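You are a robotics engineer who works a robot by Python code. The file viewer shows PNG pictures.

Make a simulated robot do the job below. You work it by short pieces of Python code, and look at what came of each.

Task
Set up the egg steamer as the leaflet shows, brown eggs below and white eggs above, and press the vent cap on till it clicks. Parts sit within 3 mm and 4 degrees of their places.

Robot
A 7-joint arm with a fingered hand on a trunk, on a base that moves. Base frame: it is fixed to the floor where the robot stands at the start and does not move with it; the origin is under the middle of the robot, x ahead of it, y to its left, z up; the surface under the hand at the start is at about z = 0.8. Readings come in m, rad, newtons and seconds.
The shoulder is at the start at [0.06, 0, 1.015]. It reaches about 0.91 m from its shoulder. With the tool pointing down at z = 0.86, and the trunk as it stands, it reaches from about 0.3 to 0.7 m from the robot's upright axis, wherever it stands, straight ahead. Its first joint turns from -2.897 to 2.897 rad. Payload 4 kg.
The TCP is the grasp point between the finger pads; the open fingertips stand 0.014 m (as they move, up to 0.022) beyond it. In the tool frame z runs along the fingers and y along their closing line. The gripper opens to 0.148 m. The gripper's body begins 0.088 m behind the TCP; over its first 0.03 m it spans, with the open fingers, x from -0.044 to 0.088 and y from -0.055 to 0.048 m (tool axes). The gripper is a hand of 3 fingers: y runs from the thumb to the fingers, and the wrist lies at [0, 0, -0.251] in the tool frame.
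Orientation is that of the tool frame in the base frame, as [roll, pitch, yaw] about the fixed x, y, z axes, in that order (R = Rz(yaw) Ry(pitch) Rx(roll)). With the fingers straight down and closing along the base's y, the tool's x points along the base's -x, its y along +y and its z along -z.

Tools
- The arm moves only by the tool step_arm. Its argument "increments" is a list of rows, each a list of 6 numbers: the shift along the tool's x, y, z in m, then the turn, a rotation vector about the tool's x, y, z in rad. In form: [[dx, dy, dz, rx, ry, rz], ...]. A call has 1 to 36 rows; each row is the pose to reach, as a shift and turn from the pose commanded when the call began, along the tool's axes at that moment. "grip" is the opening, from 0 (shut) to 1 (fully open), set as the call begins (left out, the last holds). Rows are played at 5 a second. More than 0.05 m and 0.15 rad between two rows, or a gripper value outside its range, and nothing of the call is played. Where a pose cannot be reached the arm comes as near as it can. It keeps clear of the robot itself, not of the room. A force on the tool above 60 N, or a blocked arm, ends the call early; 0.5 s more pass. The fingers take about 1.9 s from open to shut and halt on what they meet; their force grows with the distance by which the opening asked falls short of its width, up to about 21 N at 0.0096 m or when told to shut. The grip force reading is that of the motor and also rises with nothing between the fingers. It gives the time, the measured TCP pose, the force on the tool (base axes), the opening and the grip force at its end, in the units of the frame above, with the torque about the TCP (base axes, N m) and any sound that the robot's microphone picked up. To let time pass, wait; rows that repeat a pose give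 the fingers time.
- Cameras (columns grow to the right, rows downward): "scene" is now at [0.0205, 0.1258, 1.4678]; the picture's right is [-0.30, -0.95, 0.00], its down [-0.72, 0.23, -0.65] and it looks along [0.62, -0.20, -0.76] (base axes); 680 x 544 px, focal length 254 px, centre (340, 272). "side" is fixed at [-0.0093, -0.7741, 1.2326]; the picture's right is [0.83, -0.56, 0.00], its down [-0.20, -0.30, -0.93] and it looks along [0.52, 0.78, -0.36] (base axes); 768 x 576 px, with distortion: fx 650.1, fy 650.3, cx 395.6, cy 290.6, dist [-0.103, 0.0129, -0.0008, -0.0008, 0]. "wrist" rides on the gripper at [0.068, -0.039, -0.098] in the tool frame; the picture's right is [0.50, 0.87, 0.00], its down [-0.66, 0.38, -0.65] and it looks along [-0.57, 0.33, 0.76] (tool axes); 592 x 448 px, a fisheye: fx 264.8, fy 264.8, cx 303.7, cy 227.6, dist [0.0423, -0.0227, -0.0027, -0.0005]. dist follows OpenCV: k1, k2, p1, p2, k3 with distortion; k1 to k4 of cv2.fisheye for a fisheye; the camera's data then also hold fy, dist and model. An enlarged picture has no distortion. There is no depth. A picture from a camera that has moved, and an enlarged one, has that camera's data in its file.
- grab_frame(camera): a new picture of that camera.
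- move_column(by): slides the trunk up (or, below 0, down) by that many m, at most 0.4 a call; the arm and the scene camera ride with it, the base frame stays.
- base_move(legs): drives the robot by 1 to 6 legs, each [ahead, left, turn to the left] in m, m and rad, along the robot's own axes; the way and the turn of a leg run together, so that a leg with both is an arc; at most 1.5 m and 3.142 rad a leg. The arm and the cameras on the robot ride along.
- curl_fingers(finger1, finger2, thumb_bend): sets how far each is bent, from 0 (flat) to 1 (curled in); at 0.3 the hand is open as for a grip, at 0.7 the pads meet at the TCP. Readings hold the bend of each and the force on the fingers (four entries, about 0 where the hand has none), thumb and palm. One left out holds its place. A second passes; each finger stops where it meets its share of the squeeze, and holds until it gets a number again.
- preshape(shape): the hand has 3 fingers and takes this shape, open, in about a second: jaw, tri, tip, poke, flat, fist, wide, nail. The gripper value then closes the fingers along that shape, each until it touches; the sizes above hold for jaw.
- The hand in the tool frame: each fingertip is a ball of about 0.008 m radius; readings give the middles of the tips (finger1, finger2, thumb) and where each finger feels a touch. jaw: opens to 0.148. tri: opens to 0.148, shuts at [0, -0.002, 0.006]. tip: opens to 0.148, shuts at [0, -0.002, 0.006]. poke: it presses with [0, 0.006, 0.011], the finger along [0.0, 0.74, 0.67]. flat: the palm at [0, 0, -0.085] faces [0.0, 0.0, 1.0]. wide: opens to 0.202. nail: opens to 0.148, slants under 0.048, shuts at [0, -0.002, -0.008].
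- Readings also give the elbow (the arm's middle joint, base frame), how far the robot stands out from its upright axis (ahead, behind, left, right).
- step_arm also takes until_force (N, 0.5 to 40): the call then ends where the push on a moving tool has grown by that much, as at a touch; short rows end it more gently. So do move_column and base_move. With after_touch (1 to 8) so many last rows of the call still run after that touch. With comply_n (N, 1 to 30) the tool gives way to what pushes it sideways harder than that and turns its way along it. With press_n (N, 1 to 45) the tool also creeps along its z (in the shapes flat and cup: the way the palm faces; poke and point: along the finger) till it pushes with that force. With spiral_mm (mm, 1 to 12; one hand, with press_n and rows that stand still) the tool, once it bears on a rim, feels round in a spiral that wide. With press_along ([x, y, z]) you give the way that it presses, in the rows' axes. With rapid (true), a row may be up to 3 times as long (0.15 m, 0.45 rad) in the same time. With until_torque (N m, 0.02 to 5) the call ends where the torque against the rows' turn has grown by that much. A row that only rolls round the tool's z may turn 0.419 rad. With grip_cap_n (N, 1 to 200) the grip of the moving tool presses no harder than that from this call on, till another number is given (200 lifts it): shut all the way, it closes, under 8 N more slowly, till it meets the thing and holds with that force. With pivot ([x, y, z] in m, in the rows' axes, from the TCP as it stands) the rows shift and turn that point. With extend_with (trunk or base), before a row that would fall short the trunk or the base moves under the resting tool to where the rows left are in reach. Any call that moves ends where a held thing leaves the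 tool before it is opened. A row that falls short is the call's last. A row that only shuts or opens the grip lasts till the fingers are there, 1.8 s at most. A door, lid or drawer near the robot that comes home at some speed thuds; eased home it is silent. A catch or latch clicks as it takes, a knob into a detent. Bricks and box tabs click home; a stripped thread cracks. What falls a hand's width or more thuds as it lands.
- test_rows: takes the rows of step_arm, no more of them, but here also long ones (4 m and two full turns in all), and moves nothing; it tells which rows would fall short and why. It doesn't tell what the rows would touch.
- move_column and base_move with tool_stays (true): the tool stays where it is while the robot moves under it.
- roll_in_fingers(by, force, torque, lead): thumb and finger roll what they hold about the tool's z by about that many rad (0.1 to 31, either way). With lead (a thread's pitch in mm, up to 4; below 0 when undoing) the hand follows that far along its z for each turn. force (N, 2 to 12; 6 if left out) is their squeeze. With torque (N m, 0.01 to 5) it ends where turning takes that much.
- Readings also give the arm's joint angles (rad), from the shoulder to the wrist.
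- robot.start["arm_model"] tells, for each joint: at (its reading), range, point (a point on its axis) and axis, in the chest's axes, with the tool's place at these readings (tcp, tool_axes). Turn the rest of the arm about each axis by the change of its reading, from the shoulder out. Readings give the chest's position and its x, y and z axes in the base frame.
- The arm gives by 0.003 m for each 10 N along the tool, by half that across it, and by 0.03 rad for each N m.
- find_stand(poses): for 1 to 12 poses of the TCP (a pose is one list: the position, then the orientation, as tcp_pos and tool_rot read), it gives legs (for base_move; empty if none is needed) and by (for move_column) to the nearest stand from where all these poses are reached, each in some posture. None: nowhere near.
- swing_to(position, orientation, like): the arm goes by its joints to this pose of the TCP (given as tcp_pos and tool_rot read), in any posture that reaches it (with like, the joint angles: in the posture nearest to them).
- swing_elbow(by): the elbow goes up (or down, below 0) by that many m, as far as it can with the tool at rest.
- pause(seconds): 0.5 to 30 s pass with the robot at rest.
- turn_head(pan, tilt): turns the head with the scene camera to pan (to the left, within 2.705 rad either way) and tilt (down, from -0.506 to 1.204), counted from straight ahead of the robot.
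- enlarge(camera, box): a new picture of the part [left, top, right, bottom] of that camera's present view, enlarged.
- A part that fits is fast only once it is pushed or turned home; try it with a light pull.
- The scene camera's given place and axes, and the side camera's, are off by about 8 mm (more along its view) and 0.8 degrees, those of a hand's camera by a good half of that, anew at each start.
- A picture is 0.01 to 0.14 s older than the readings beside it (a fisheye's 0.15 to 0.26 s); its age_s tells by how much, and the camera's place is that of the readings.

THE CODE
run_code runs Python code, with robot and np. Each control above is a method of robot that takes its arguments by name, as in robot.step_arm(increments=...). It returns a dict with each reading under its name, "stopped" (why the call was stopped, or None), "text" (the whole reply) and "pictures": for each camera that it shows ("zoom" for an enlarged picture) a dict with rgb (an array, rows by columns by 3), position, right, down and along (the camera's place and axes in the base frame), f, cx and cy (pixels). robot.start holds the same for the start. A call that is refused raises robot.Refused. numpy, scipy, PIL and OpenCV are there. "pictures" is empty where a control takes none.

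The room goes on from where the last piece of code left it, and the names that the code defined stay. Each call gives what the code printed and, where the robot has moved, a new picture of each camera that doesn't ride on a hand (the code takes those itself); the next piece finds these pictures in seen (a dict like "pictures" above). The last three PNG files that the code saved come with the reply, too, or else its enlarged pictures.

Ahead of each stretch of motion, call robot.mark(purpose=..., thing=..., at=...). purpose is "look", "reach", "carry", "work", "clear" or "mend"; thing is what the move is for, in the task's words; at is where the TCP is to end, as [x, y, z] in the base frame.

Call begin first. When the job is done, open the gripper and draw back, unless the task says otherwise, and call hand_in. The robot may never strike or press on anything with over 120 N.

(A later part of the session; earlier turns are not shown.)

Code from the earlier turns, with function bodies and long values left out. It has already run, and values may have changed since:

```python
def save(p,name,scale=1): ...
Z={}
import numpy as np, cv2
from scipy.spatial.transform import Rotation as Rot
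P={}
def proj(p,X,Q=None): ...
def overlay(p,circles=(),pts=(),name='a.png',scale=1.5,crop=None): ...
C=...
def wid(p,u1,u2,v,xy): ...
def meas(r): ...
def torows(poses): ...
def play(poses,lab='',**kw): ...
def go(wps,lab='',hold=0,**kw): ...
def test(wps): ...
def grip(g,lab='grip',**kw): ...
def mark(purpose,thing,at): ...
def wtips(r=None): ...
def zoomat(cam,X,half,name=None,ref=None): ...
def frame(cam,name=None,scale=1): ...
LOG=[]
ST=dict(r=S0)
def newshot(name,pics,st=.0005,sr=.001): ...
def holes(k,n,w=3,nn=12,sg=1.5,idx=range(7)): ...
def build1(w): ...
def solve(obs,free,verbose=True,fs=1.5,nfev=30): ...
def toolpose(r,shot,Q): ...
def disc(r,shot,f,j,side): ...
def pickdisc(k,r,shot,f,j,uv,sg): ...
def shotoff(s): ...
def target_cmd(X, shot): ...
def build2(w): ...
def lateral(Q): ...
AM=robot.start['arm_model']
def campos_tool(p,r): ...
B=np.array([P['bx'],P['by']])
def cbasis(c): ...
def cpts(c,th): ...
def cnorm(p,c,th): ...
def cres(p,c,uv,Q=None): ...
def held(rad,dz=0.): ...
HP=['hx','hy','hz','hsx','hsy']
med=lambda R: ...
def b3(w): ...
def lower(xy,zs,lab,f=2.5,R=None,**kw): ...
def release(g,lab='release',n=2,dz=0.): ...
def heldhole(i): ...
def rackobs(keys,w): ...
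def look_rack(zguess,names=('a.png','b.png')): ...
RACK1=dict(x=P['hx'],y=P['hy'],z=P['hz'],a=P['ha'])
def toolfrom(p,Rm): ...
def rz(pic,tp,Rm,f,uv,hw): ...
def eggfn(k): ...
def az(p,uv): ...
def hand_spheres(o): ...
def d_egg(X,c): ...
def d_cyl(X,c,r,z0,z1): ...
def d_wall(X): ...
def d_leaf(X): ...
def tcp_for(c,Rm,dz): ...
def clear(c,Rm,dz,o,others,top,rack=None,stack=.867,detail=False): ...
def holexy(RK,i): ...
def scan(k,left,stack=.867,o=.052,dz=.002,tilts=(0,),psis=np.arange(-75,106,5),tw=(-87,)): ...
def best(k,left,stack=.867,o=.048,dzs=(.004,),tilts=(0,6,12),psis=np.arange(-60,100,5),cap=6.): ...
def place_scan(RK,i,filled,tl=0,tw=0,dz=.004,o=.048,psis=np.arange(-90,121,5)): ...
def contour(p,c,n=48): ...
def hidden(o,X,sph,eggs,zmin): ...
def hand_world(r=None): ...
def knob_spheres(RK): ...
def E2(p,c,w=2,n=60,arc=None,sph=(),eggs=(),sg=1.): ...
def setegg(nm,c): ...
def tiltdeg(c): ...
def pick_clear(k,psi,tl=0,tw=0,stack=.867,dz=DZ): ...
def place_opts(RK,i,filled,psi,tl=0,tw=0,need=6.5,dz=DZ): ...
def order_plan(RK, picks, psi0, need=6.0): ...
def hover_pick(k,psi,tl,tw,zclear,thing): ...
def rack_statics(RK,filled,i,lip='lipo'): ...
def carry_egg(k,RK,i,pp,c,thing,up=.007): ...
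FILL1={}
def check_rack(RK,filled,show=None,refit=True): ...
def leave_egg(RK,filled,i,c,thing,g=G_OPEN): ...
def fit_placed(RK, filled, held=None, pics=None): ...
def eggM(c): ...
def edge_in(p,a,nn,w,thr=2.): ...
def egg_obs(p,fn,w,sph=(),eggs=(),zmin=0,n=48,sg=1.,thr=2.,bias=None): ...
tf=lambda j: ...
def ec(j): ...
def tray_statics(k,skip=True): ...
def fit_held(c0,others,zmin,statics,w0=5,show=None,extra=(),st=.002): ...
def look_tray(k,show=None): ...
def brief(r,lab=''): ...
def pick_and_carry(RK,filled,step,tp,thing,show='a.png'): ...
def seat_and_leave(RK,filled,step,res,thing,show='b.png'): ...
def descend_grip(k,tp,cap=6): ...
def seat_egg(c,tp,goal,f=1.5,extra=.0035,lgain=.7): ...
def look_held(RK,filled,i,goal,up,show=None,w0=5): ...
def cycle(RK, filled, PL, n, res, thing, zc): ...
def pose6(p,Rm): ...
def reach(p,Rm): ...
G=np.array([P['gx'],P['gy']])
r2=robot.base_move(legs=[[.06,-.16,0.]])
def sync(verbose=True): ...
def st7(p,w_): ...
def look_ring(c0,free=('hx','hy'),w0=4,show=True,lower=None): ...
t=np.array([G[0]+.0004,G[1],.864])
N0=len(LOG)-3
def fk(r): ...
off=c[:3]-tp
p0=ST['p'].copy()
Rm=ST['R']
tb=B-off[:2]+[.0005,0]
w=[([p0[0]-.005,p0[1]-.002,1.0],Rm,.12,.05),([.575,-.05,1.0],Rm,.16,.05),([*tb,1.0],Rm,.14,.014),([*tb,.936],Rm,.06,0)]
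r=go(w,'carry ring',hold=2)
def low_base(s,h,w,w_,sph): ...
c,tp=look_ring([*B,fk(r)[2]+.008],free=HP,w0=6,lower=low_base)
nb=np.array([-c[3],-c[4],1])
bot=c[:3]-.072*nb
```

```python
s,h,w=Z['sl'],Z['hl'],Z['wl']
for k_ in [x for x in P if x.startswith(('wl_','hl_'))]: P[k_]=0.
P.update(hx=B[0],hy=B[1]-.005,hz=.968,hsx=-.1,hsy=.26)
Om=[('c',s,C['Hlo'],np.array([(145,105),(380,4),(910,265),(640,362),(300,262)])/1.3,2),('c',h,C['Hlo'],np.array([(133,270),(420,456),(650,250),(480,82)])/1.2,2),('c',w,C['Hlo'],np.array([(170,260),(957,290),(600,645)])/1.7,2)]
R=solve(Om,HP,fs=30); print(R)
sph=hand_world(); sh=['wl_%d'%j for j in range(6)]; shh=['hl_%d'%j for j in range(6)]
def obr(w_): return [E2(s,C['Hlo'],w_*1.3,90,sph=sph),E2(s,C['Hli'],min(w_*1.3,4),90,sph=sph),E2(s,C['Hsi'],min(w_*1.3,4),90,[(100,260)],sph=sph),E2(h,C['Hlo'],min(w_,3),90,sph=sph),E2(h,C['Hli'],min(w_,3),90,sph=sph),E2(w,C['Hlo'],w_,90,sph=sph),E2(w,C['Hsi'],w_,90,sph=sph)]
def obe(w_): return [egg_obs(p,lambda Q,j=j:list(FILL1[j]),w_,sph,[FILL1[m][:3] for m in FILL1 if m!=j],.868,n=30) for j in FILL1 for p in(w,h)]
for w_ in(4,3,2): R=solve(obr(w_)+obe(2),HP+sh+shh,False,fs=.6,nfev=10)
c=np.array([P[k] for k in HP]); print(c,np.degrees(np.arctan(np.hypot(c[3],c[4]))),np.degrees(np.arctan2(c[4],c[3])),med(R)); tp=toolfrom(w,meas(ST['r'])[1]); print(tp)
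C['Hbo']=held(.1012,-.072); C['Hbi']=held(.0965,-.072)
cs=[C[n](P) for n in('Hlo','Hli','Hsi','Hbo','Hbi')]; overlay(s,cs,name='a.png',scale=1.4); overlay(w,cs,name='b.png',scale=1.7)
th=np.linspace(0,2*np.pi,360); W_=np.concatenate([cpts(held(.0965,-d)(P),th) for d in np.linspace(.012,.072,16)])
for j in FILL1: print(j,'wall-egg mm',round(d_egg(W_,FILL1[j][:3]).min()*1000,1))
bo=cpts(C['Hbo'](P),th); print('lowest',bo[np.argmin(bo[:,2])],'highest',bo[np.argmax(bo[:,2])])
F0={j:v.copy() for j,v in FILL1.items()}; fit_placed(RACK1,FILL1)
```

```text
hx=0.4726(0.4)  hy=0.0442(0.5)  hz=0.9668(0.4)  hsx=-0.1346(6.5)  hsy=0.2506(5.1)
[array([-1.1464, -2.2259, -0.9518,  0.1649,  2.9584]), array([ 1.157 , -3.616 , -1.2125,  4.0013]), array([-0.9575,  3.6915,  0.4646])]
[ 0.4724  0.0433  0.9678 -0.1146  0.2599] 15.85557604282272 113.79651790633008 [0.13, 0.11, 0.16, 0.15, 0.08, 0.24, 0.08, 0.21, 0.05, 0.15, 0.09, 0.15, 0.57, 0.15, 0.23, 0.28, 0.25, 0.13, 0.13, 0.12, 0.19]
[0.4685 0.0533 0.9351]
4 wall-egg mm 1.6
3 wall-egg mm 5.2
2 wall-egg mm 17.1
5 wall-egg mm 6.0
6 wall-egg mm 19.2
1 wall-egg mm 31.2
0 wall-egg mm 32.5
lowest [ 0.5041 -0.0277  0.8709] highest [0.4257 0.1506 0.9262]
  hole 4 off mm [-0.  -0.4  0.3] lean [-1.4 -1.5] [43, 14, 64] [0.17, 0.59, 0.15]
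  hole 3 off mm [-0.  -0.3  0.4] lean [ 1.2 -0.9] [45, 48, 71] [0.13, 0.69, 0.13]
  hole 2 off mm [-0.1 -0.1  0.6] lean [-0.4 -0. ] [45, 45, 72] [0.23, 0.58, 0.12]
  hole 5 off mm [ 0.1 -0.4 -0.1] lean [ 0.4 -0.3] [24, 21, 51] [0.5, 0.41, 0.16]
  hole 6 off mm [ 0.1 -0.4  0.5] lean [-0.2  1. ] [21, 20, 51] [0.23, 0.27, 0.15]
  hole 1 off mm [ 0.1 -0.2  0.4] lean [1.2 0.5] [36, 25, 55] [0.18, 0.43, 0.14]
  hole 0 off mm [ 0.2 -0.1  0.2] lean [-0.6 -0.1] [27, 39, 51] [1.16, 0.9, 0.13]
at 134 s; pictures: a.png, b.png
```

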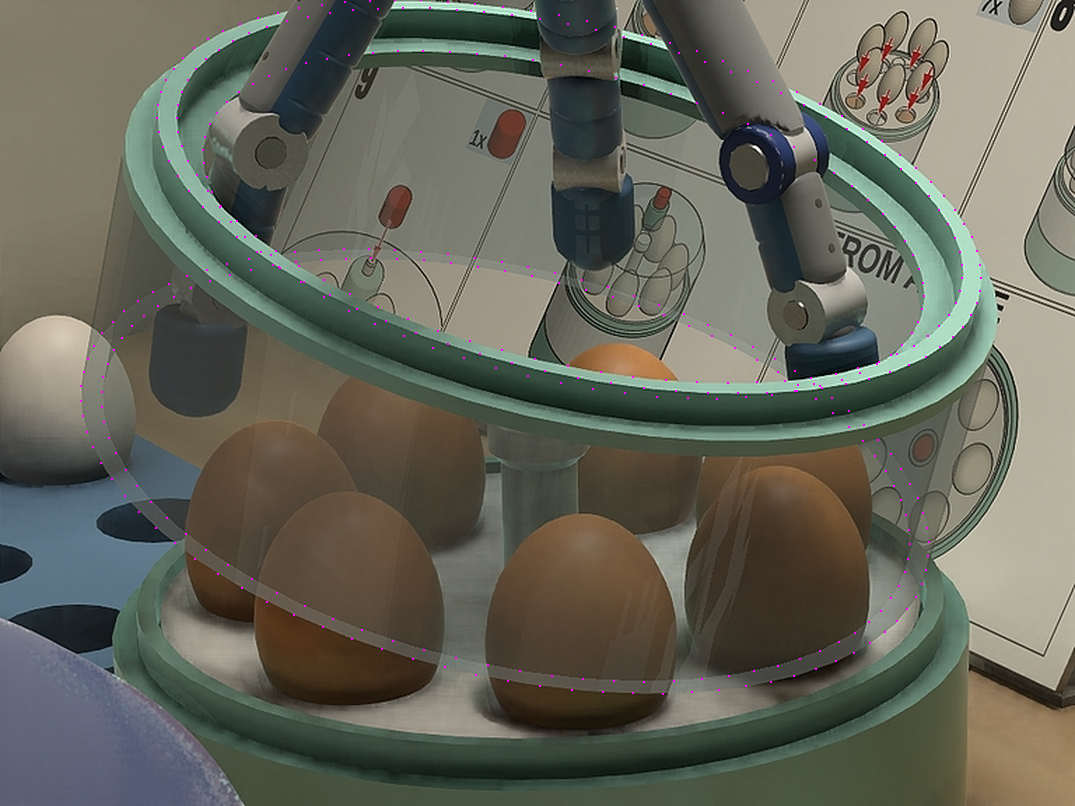

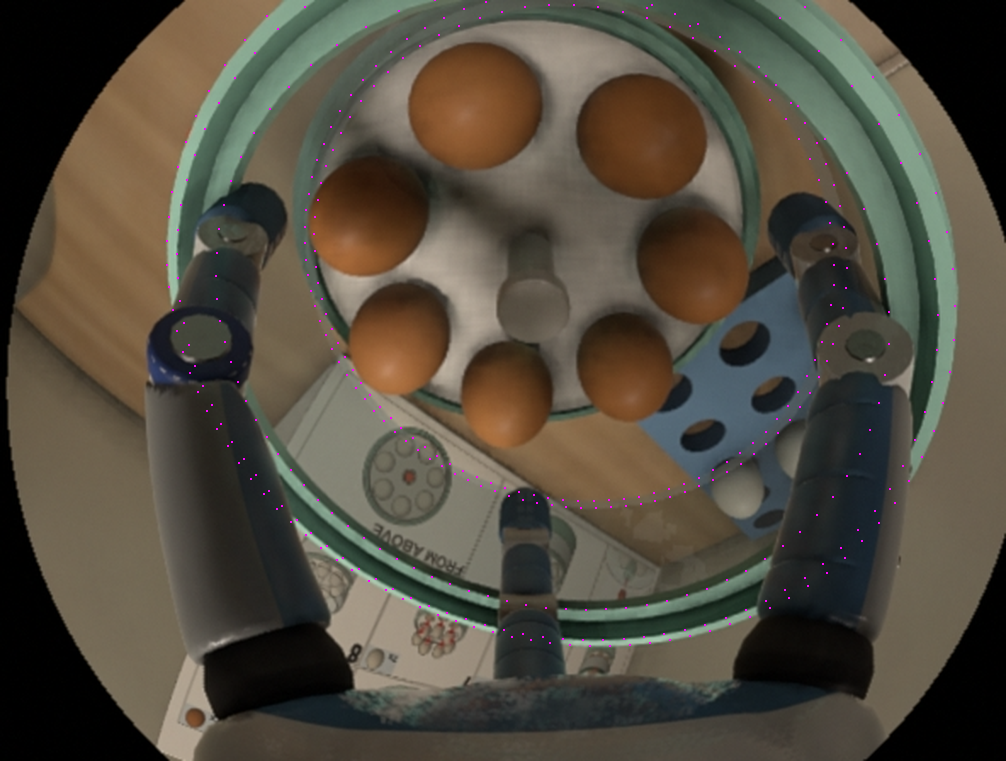

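```python
def tips_clear(p,Rm,ft):
    X=p+np.array(ft)@Rm.T; return [round(float(min(d_egg(x[None],v[:3])[0] for v in FILL1.values())-.0095)*1000,1) for x in X]
bi=cpts(C['Hbi'](P),th); lo=bi[np.argmin(bi[:,2])]; u=-np.array([c[3],c[4]])/np.hypot(c[3],c[4])
shift=B+u*(P['rlo']+.0018)-lo[:2]; print('inner low edge',lo,'shift',shift,'dir',u)
dzn=bo[:,2].min()-P['zs']; print('to touch',dzn,'tips',tips_clear(tp+[*shift,-dzn],ST['R'],ST['r']['fingertips']))
mark('mend','ring',[*(ST['p'][:2]+shift),ST['p'][2]-dzn])
p0=ST['p'].copy(); Rm=ST['R']; t=p0+[*shift,0]
ps=[(p0+[*(shift*f),.0005],Rm) for f in(.2,.55,.85,1.,1.)]
r=play(ps,'shift out')
def look_tilted(c0,w0=5,show=True):
    s=zoomat('side',[*B,.915],.135); h=zoomat('scene',[*B,.915],.16); w=frame('wrist'); Z.update(sl=s,hl=h,wl=w); sph=hand_world()
    sh=newshot('wl',[w],st=.002,sr=.0015); shh=newshot('hl',[h],st=.001,sr=.001); P.update(zip(HP,map(float,c0)))
    obr=lambda w_:[E2(s,C['Hlo'],w_*1.3,90,sph=sph),E2(s,C['Hli'],min(w_*1.3,4),90,sph=sph),E2(s,C['Hsi'],min(w_*1.3,4),90,[(100,260)],sph=sph),E2(h,C['Hlo'],min(w_,3),90,sph=sph),E2(h,C['Hli'],min(w_,3),90,sph=sph),E2(w,C['Hlo'],min(w_,3),90,sph=sph),E2(w,C['Hsi'],min(w_,3),90,sph=sph)]
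    obe=lambda w_:[egg_obs(p,lambda Q,j=j:list(FILL1[j]),w_,sph,[FILL1[m][:3] for m in FILL1 if m!=j],.868,n=30) for j in FILL1 for p in(w,h)]
    for w_ in(4,2.5): solve(obe(w_),sh+shh,False,fs=.6,nfev=8)
    for w_ in(w0,3,2,2): R=solve(obr(w_)+obe(2),HP+sh+shh,False,fs=.6,nfev=8)
    c=np.array([P[k] for k in HP]); tp=toolfrom(w,meas(ST['r'])[1]); bi=cpts(C['Hbi'](P),th); bo=cpts(C['Hbo'](P),th); lo=bi[np.argmin(bi[:,2])]
    print('  ring',c[:3],'tilt %.1f toward %.0f'%(np.degrees(np.arctan(np.hypot(c[3],c[4]))),np.degrees(np.arctan2(c[4],c[3]))),med(R[:7]),'hand',tp)
    gap=np.linalg.norm(bi[:,:2]-B,axis=1)-P['rlo']; m=bi[:,2]<lo[2]+.009
    print('  low edge gap to lip mm %.1f (least near it %.1f)'%((np.linalg.norm(lo[:2]-B)-P['rlo'])*1000,gap[m].min()*1000),'low z',bo[:,2].min(),'high z',bo[:,2].max(),'bottom centre off',np.round((bi[:,:2].mean(0)-B)*1000,1),'tips',tips_clear(tp,ST['R'],ST['r']['fingertips']))
    print('  ',[l for l in ST['r']['text'].split('\n') if l.startswith(('touch','fingertips'))])
    if show:
        cs=[C[n](P) for n in('Hlo','Hsi','Hbo')]; overlay(s,cs,name='a.png',scale=1.4); overlay(w,cs,name='b.png',scale=1.5)
    return c,tp
c,tp=look_tilted(c+[*shift,.0005,0,0])
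```

```text
inner low edge [ 0.5022 -0.0235  0.8722] shift [ 0.0046 -0.0115] dir [ 0.4035 -0.915 ]
to touch 0.012026021804425913 tips [9.7, 3.0, 16.7]
shift out t=135.4 fk [0.4743 0.0414 0.9365] F [0.5, 0.2, -1.5] open 0.1479 gf 0.0 ff [4.6, 4.2, 3.2] stop  
  ring [0.4768 0.031  0.9693] tilt 16.1 toward 113 [0.1, 0.11, 0.12, 0.16, 0.12, 0.17, 0.1] hand [0.4727 0.0406 0.9365]
  low edge gap to lip mm 2.0 (least near it 1.9) low z 0.8719817085525325 high z 0.9281953244209142 bottom centre off [ 1.5 -4.4] tips [20.3, 15.6, 27.2]
   ['fingertips: [[0.0708, 0.0414, 0.0061], [-0.0707, 0.041, 0.0063], [0.0, -0.0816, 0.0067]]', 'touch: [[0.0697, 0.0387, -0.0343], [-0.0705, 0.0385, -0.0333], [0.0, -0.0877, 0.0032]]']
at 135 s; pictures: scene, side, a.png, b.png
```

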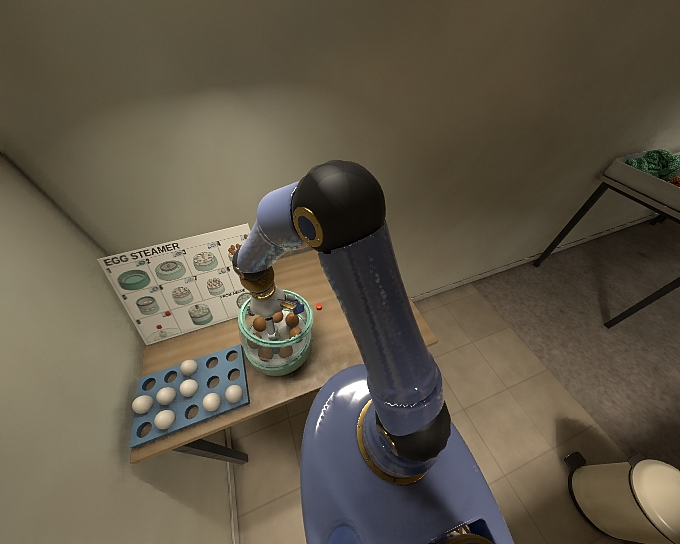

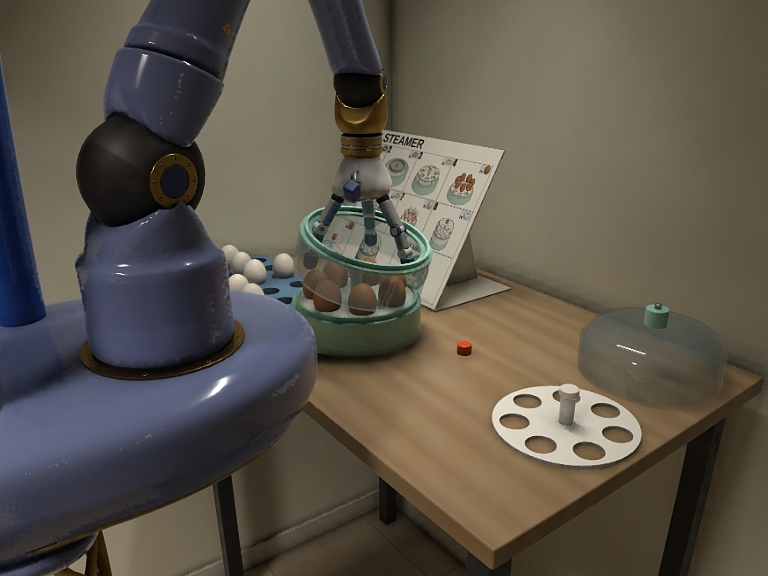

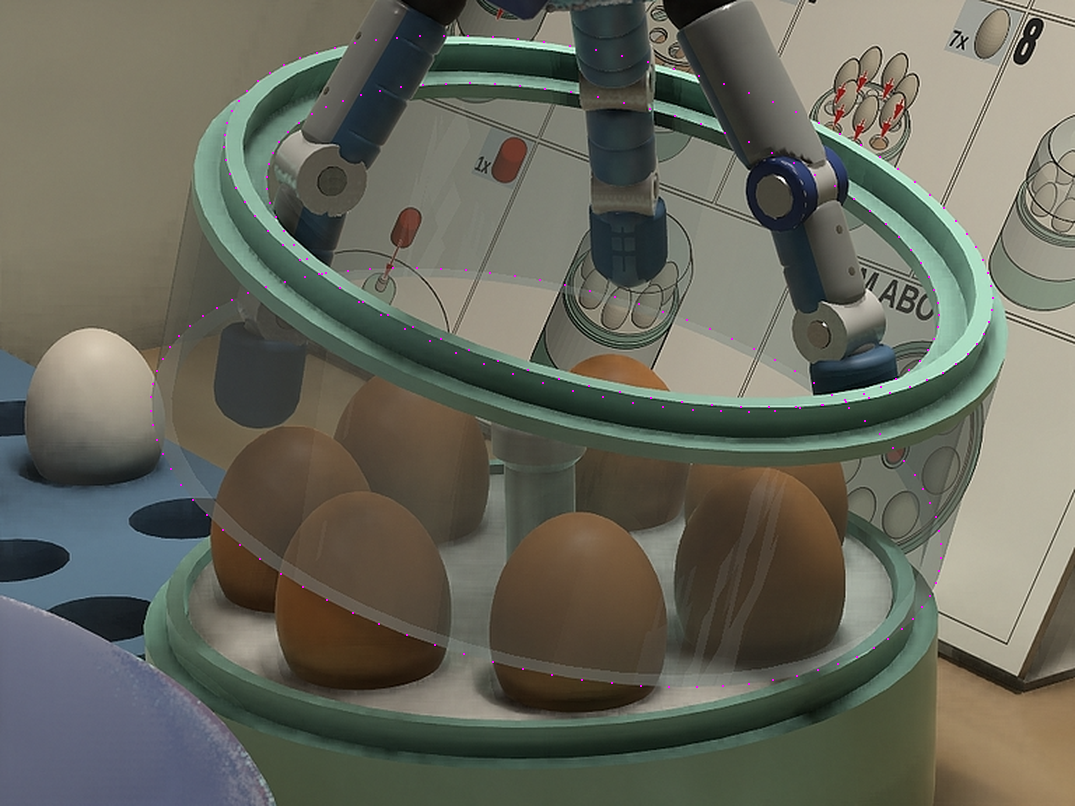

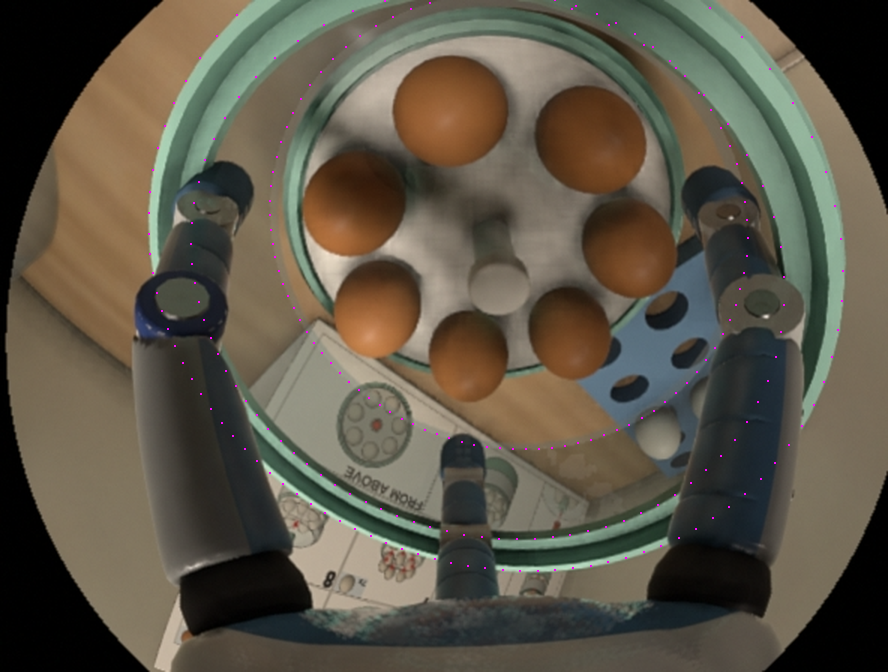

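```python
p0=ST['p'].copy(); xy=p0[:2]-u*.0005
r=lower(xy,p0[2]-np.array([.003,.007,.010,.012,.0135,.0145]),'hinge touch',f=1.5)
c,tp=look_tilted(c+[*(-u*.0005),fk(r)[2]-tp[2],0,0])
```

```text
hinge touch t=137.1 fk [0.474  0.0415 0.9224] F [0.8, -0.3, -1.1] open 0.1469 gf 0.1 ff [7.3, 6.4, 5.0] stop  
  ring [0.4763 0.0319 0.9555] tilt 15.8 toward 114 [0.12, 0.12, 0.06, 0.16, 0.1, 0.19, 0.1] hand [0.4725 0.0416 0.9225]
  low edge gap to lip mm 1.5 (least near it 1.3) low z 0.8587184991358674 high z 0.9137926392858462 bottom centre off [ 0.9 -4. ] tips [9.3, 3.1, 17.4]
   ['fingertips: [[0.0716, 0.041, 0.0062], [-0.0708, 0.0409, 0.0059], [0.0007, -0.0815, 0.0057]]', 'touch: [[0.0696, 0.039, -0.0357], [-0.0699, 0.0389, -0.0331], [-0.0008, -0.0875, 0.0023]]']
at 137 s; pictures: scene, side, a.png, b.png
```

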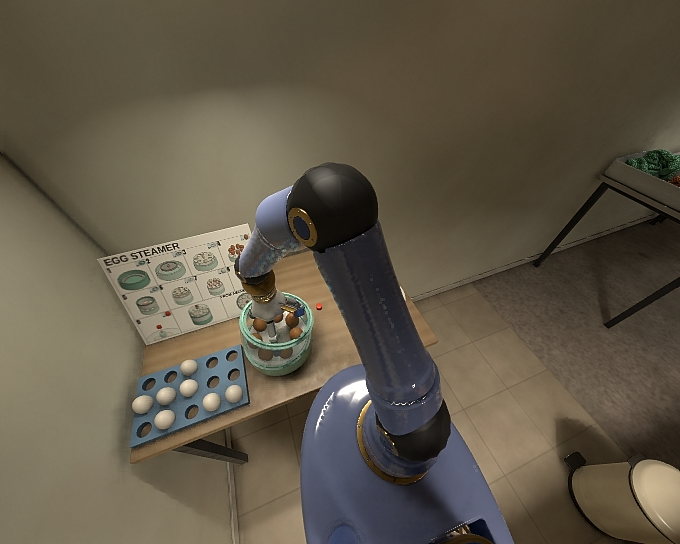

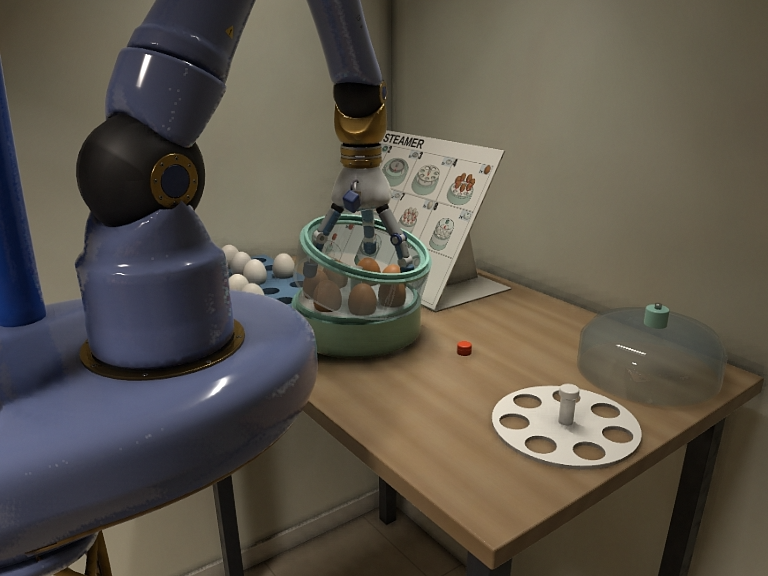

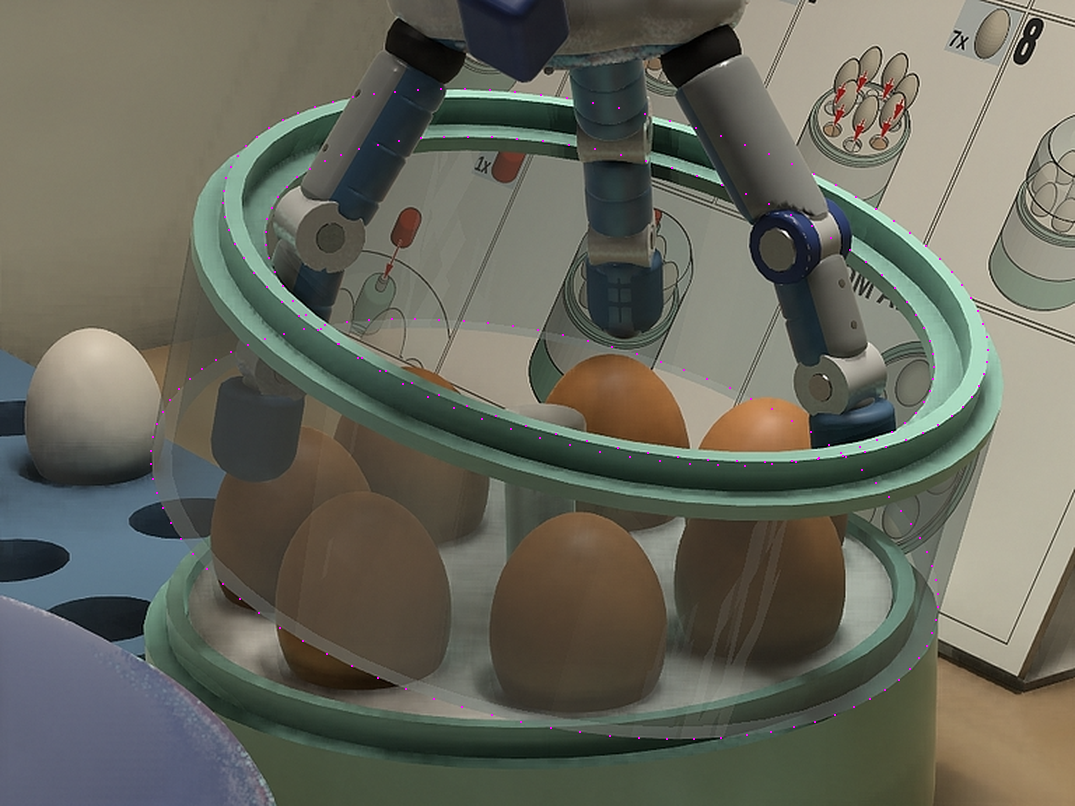

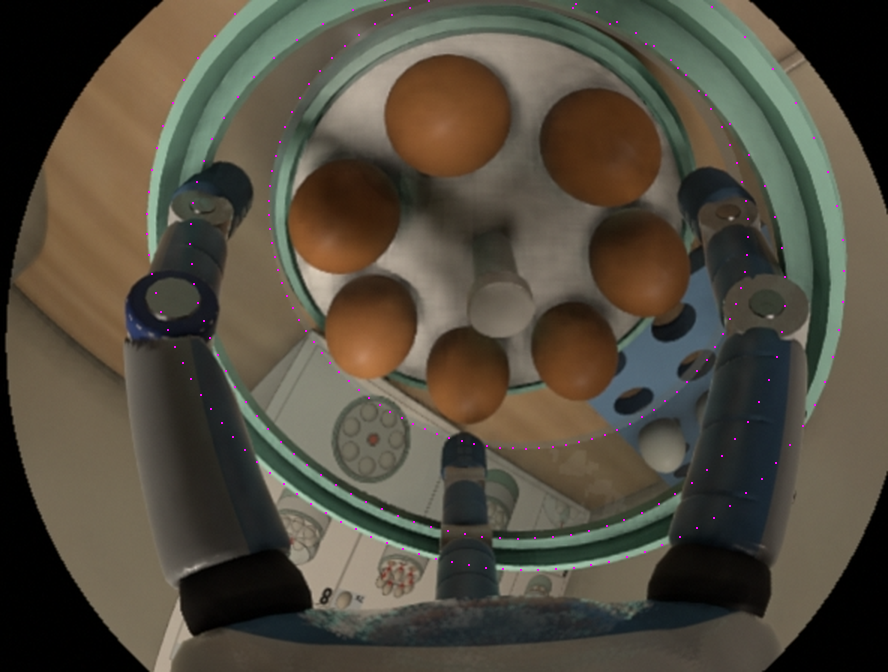

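```python
p0=ST['p'].copy(); Rm=ST['R']
mark('mend','ring',[*B,.92])
ps=[(p0+[*(-u*d),-dz],Rm) for d,dz in[(.003,0),(.005,.0005),(.0055,.001),(.0055,.001)]]
r=play(ps,'hinge 1',grip=.955)
def guess_hinge(c):
    # start value: try tilts about the hinge and keep the one with most edge hits
    best=None; s=zoomat('side',[*B,.915],.135); sph=hand_world()
    for tl in np.radians(np.arange(0,17,.5)):
        n=np.array([*(u*np.sin(tl)),np.cos(tl)]); e=np.array([*(-u*np.cos(tl)),np.sin(tl)]); hp=np.array([*(B+u*.1012),P['zs']])
        cc=hp+e*.1012+n*.072; c0=[*cc,-n[0]/n[2],-n[1]/n[2]]; P.update(zip(HP,map(float,c0)))
        a=proj(s,np.concatenate([cpts(held(r_,d)(P),th) for r_,d in[(.093,0),(.098,-.008),(.087,-.008)]])).astype(int); m=(a[:,0]>0)&(a[:,0]<768)&(a[:,1]>0)&(a[:,1]<576)
        px=s['rgb'][a[m,1],a[m,0]].astype(float); sc=np.clip(px[:,1]-px[:,0],0,30).sum()+.3*np.where(px[:,1]-px[:,0]>15,px[:,1],0).sum()
        if best is None or sc>best[0]: best=(sc,c0)
    return np.array(best[1])
c,tp=look_tilted(guess_hinge(c),w0=6)
```

```text
hinge 1 t=138.2 fk [0.4721 0.0451 0.9212] F [-1.2, -2.5, -0.3] open 0.1325 gf 0.0 ff [0.8, 4.5, 1.9] stop stopped in row 4: the held thing left the tool; the commande 
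  ring [0.4699 0.0492 0.9358] tilt 2.4 toward 105 [1.01, 0.71, 0.42, 0.97, 1.19, 0.23, 1.05] hand [0.4703 0.045  0.9226]
  low edge gap to lip mm 3.1 (least near it -1.0) low z 0.8596749821634582 high z 0.8681104997880414 bottom centre off [ 1.7 -1.6] tips [9.5, 0.6, 11.7]
   ['fingertips: [[0.0661, 0.0384, 0.0059], [-0.0658, 0.0382, 0.0069], [-0.0002, -0.0763, 0.0051]]', 'touch: [[0.0735, 0.0419, -0.006], [-0.0726, 0.0407, -0.0079], [0.0003, -0.0839, 0.0055]]']
at 138 s; pictures: scene, side, a.png, b.png
```

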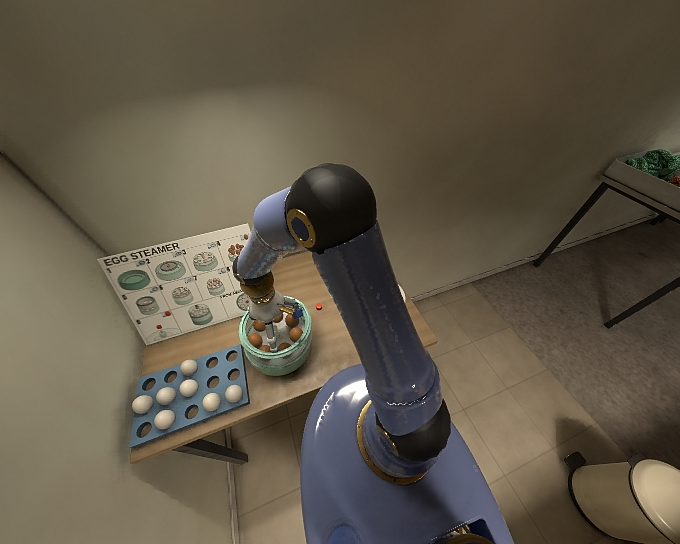

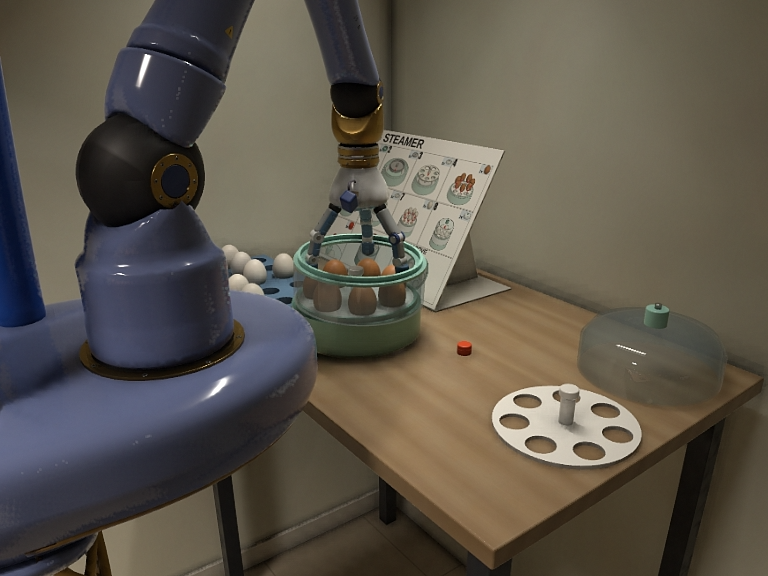

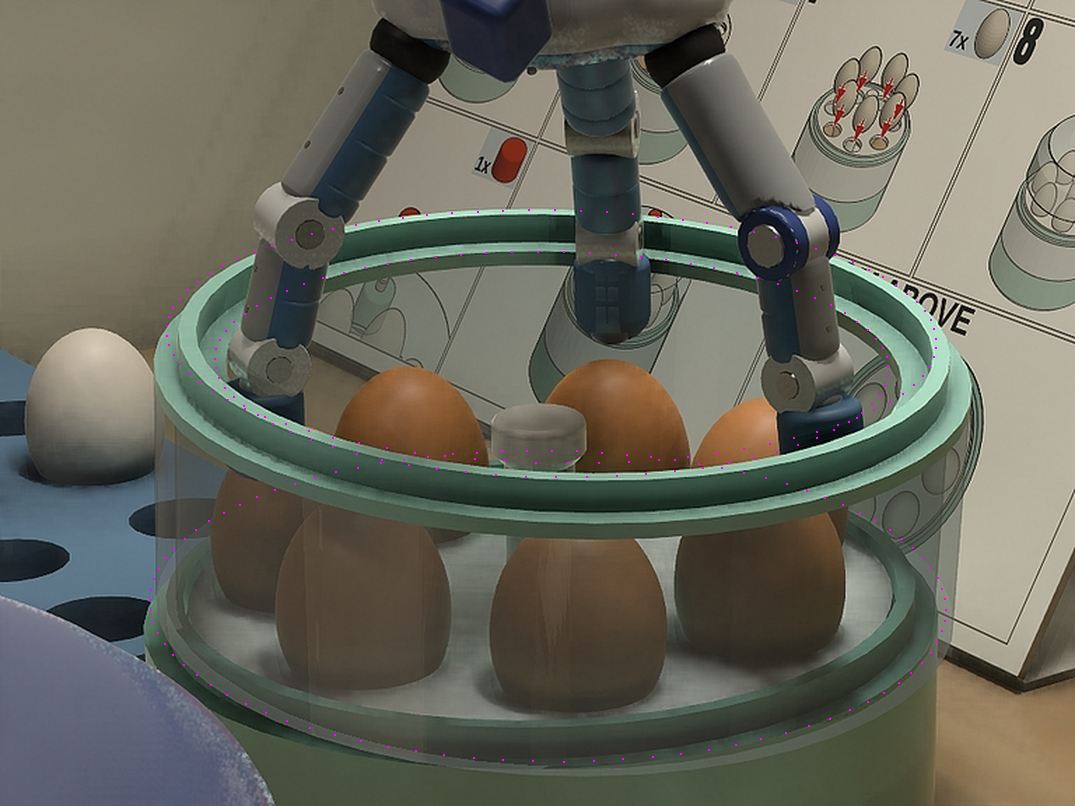

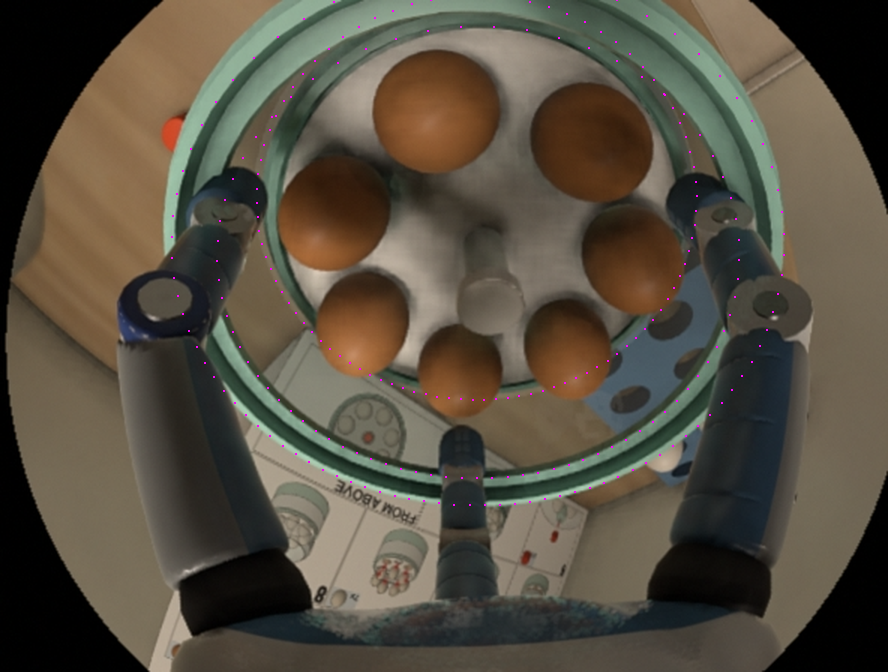

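```python
s,h,w=Z['sl'],Z['hl'],Z['wl']
Om=[('c',s,C['Hlo'],np.array([(177,335),(520,209),(949,360),(560,481),(330,449),(800,455)])/1.4,2),('c',w,C['Hlo'],np.array([(168,240),(783,235),(520,503)])/1.5,2)]
R=solve(Om,HP,fs=30); print(R)
c,tp=look_tilted([P[k] for k in HP],w0=4)
save(Z['hl'],'c.png',1.5)
fit_placed(RACK1,FILL1)
print(ST['r']['text'])
```

```text
hx=0.4701(0.7)  hy=0.0448(1.0)  hz=0.9352(0.5)  hsx=-0.0061(7.2)  hsy=0.0642(5.2)
[array([ 0.7876,  0.0681, -1.2633, -0.4433, -0.7573,  1.3506]), array([ 1.2243, -1.4696,  0.083 ])]
  ring [0.4703 0.044  0.9353] tilt 4.0 toward 103 [0.07, 0.07, 0.04, 0.13, 0.1, 0.25, 0.13] hand [0.4704 0.0452 0.9222]
  low edge gap to lip mm 6.1 (least near it -0.7) low z 0.8563851418916084 high z 0.8705291400743098 bottom centre off [ 1.8 -4.9] tips [9.3, 0.3, 11.2]
   ['fingertips: [[0.0661, 0.0384, 0.0059], [-0.0658, 0.0382, 0.0069], [-0.0002, -0.0763, 0.0051]]', 'touch: [[0.0735, 0.0419, -0.006], [-0.0726, 0.0407, -0.0079], [0.0003, -0.0839, 0.0055]]']
  hole 4 off mm [-0.  -0.5  0.3] lean [-1.4 -1.6] [31, 24, 58] [0.28, 0.39, 0.16]
  hole 3 off mm [-0.  -0.3  0.4] lean [ 1.  -1.5] [40, 49, 72] [0.19, 0.74, 0.09]
  hole 2 off mm [-0.1 -0.   0.5] lean [0.4 0.7] [41, 41, 72] [0.33, 0.8, 0.1]
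  hole 5 off mm [ 0.1 -0.4  0.1] lean [-0.3 -0.4] [20, 10, 51] [0.13, 0.21, 0.13]
  hole 6 off mm [-0.6 -1.4  0.5] lean [-7.4 -6.8] [26, 19, 49] [0.27, 0.26, 0.22]
  hole 1 off mm [-0.  -0.7  0.9] lean [ 2.8 -0.9] [18, 30, 42] [0.26, 0.62, 0.1]
  hole 0 off mm [ 0.2 -0.3  0.4] lean [-1.  -0.5] [27, 44, 49] [0.12, 0.43, 0.15]
t: 138.2
tcp_pos: [0.471, 0.0455, 0.922]
tool_rot: [-3.14, 0.005, -2.779]
wrist_force: [-1.2, -2.5, -0.3]
wrist_torque: [-0.09, -0.02, -0.05]
opening: 0.1325
grasp_force: 0.0
shape: jaw
bend: [0.33, 0.33, 0.35]
finger forces: [0.8, 4.5, 0.0, 0.0, 1.9, 0.1]
fingertips: [[0.0661, 0.0384, 0.0059], [-0.0658, 0.0382, 0.0069], [-0.0002, -0.0763, 0.0051]]
touch: [[0.0735, 0.0419, -0.006], [-0.0726, 0.0407, -0.0079], [0.0003, -0.0839, 0.0055]]
joint angles: [-0.328, 0.471, 0.239, 2.044, -0.182, 0.642, -1.243]
elbow: [0.2909, -0.0902, 1.4084]
joints allow a turn about the tool's z of: [5.411, -2.618]
trunk travel left (down, up): [-0.56, 0.03]
robot x, y, heading: [0.062, -0.1582, 0.002]
stands out: [0.472, 0.342, 0.318, 0.298]
chest position: [0.0628, -0.1605, 1.1245]
chest axes: [[1.0, 0.0031, 0.0002], [-0.0031, 1.0, 0.0001], [-0.0002, -0.0001, 1.0]]
head pan, tilt: [-0.305, 0.864]
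stopped in row 4: the held thing left the tool; the commanded pose is now the measured one
at 138 s; pictures: a.png, b.png, c.png
```

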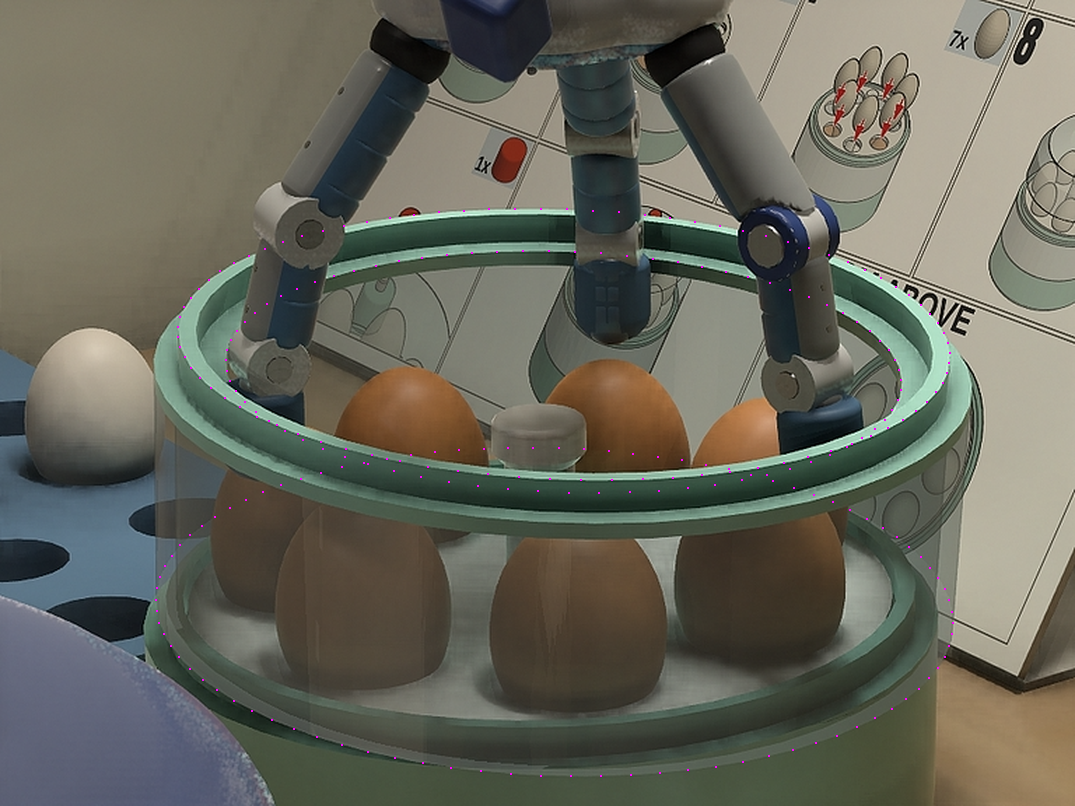

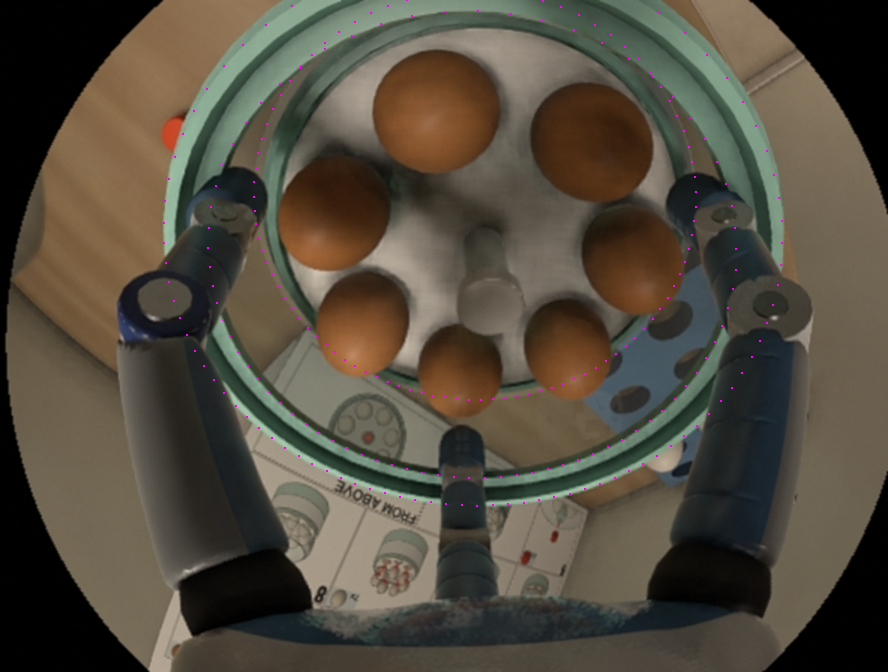

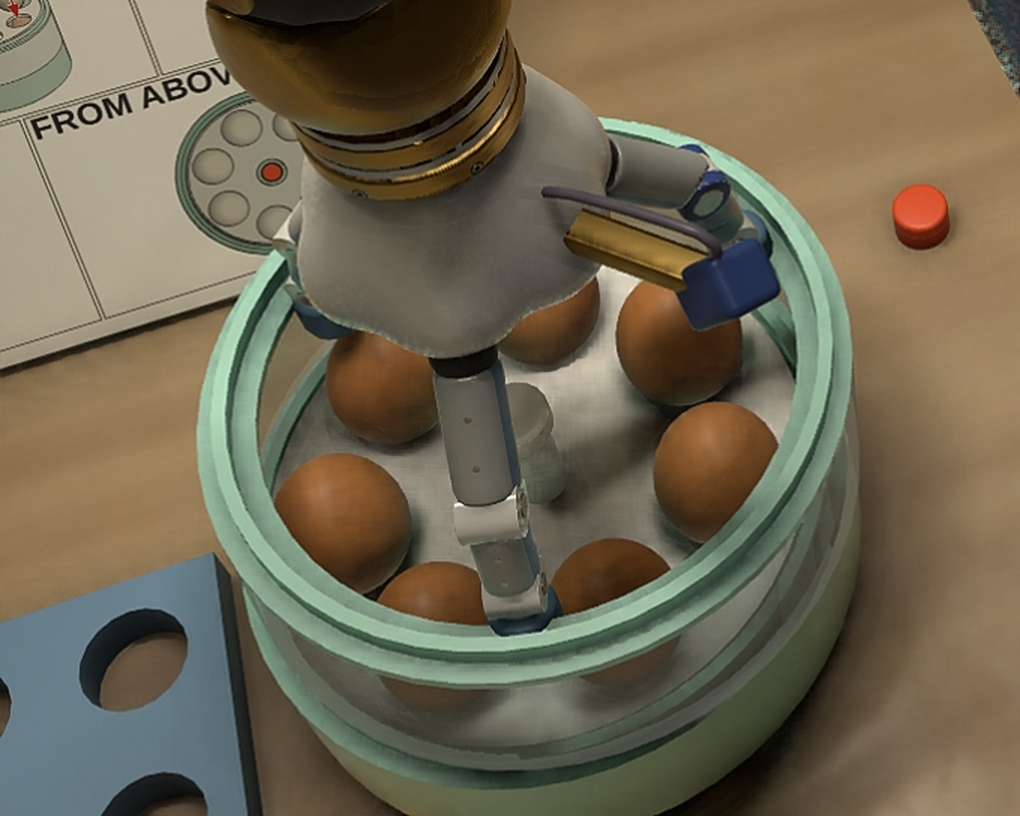

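```python
sync(); p0=ST['p'].copy(); Rm=ST['R']; d=np.array([-.0016,.0042])
ps=[(p0+[0,0,.0025],Rm),(p0+[0,0,.0045],Rm),(p0+[*(d*.3),.0048],Rm),(p0+[*(d*.75),.0048],Rm),(p0+[*d,.0048],Rm),(p0+[*d,.0048],Rm)]
r=play(ps,'lift+shift')
c,tp=look_tilted(c+[*d,.004,0,0],w0=7)
```

```text
sync [0.4719 0.0459 0.9221] was [0.471  0.0455 0.922 ] rot [ 2.7 -4.7  0.9] res 0.0009211574124837751
lift+shift t=140.1 fk [0.4723 0.0494 0.9261] F [0.0, 1.2, -2.7] open 0.1401 gf 0.0 ff [4.9, 7.7, 6.9] stop  
  ring [0.4699 0.0487 0.9388] tilt 4.0 toward 100 [0.14, 0.12, 0.15, 0.12, 0.1, 0.44, 0.39] hand [0.4703 0.0494 0.9266]
  low edge gap to lip mm 1.4 (least near it -0.2) low z 0.8598411397867376 high z 0.8740516664431633 bottom centre off [ 1.7 -0.1] tips [13.9, 6.9, 11.6]
   ['fingertips: [[0.0661, 0.0381, 0.0068], [-0.0672, 0.0392, 0.0074], [0.0002, -0.0765, 0.0059]]', 'touch: [[0.0723, 0.0415, -0.005], [-0.0731, 0.042, -0.0053], [0.0037, -0.0837, 0.0047]]']
at 140 s; pictures: scene, side, a.png, b.png
```

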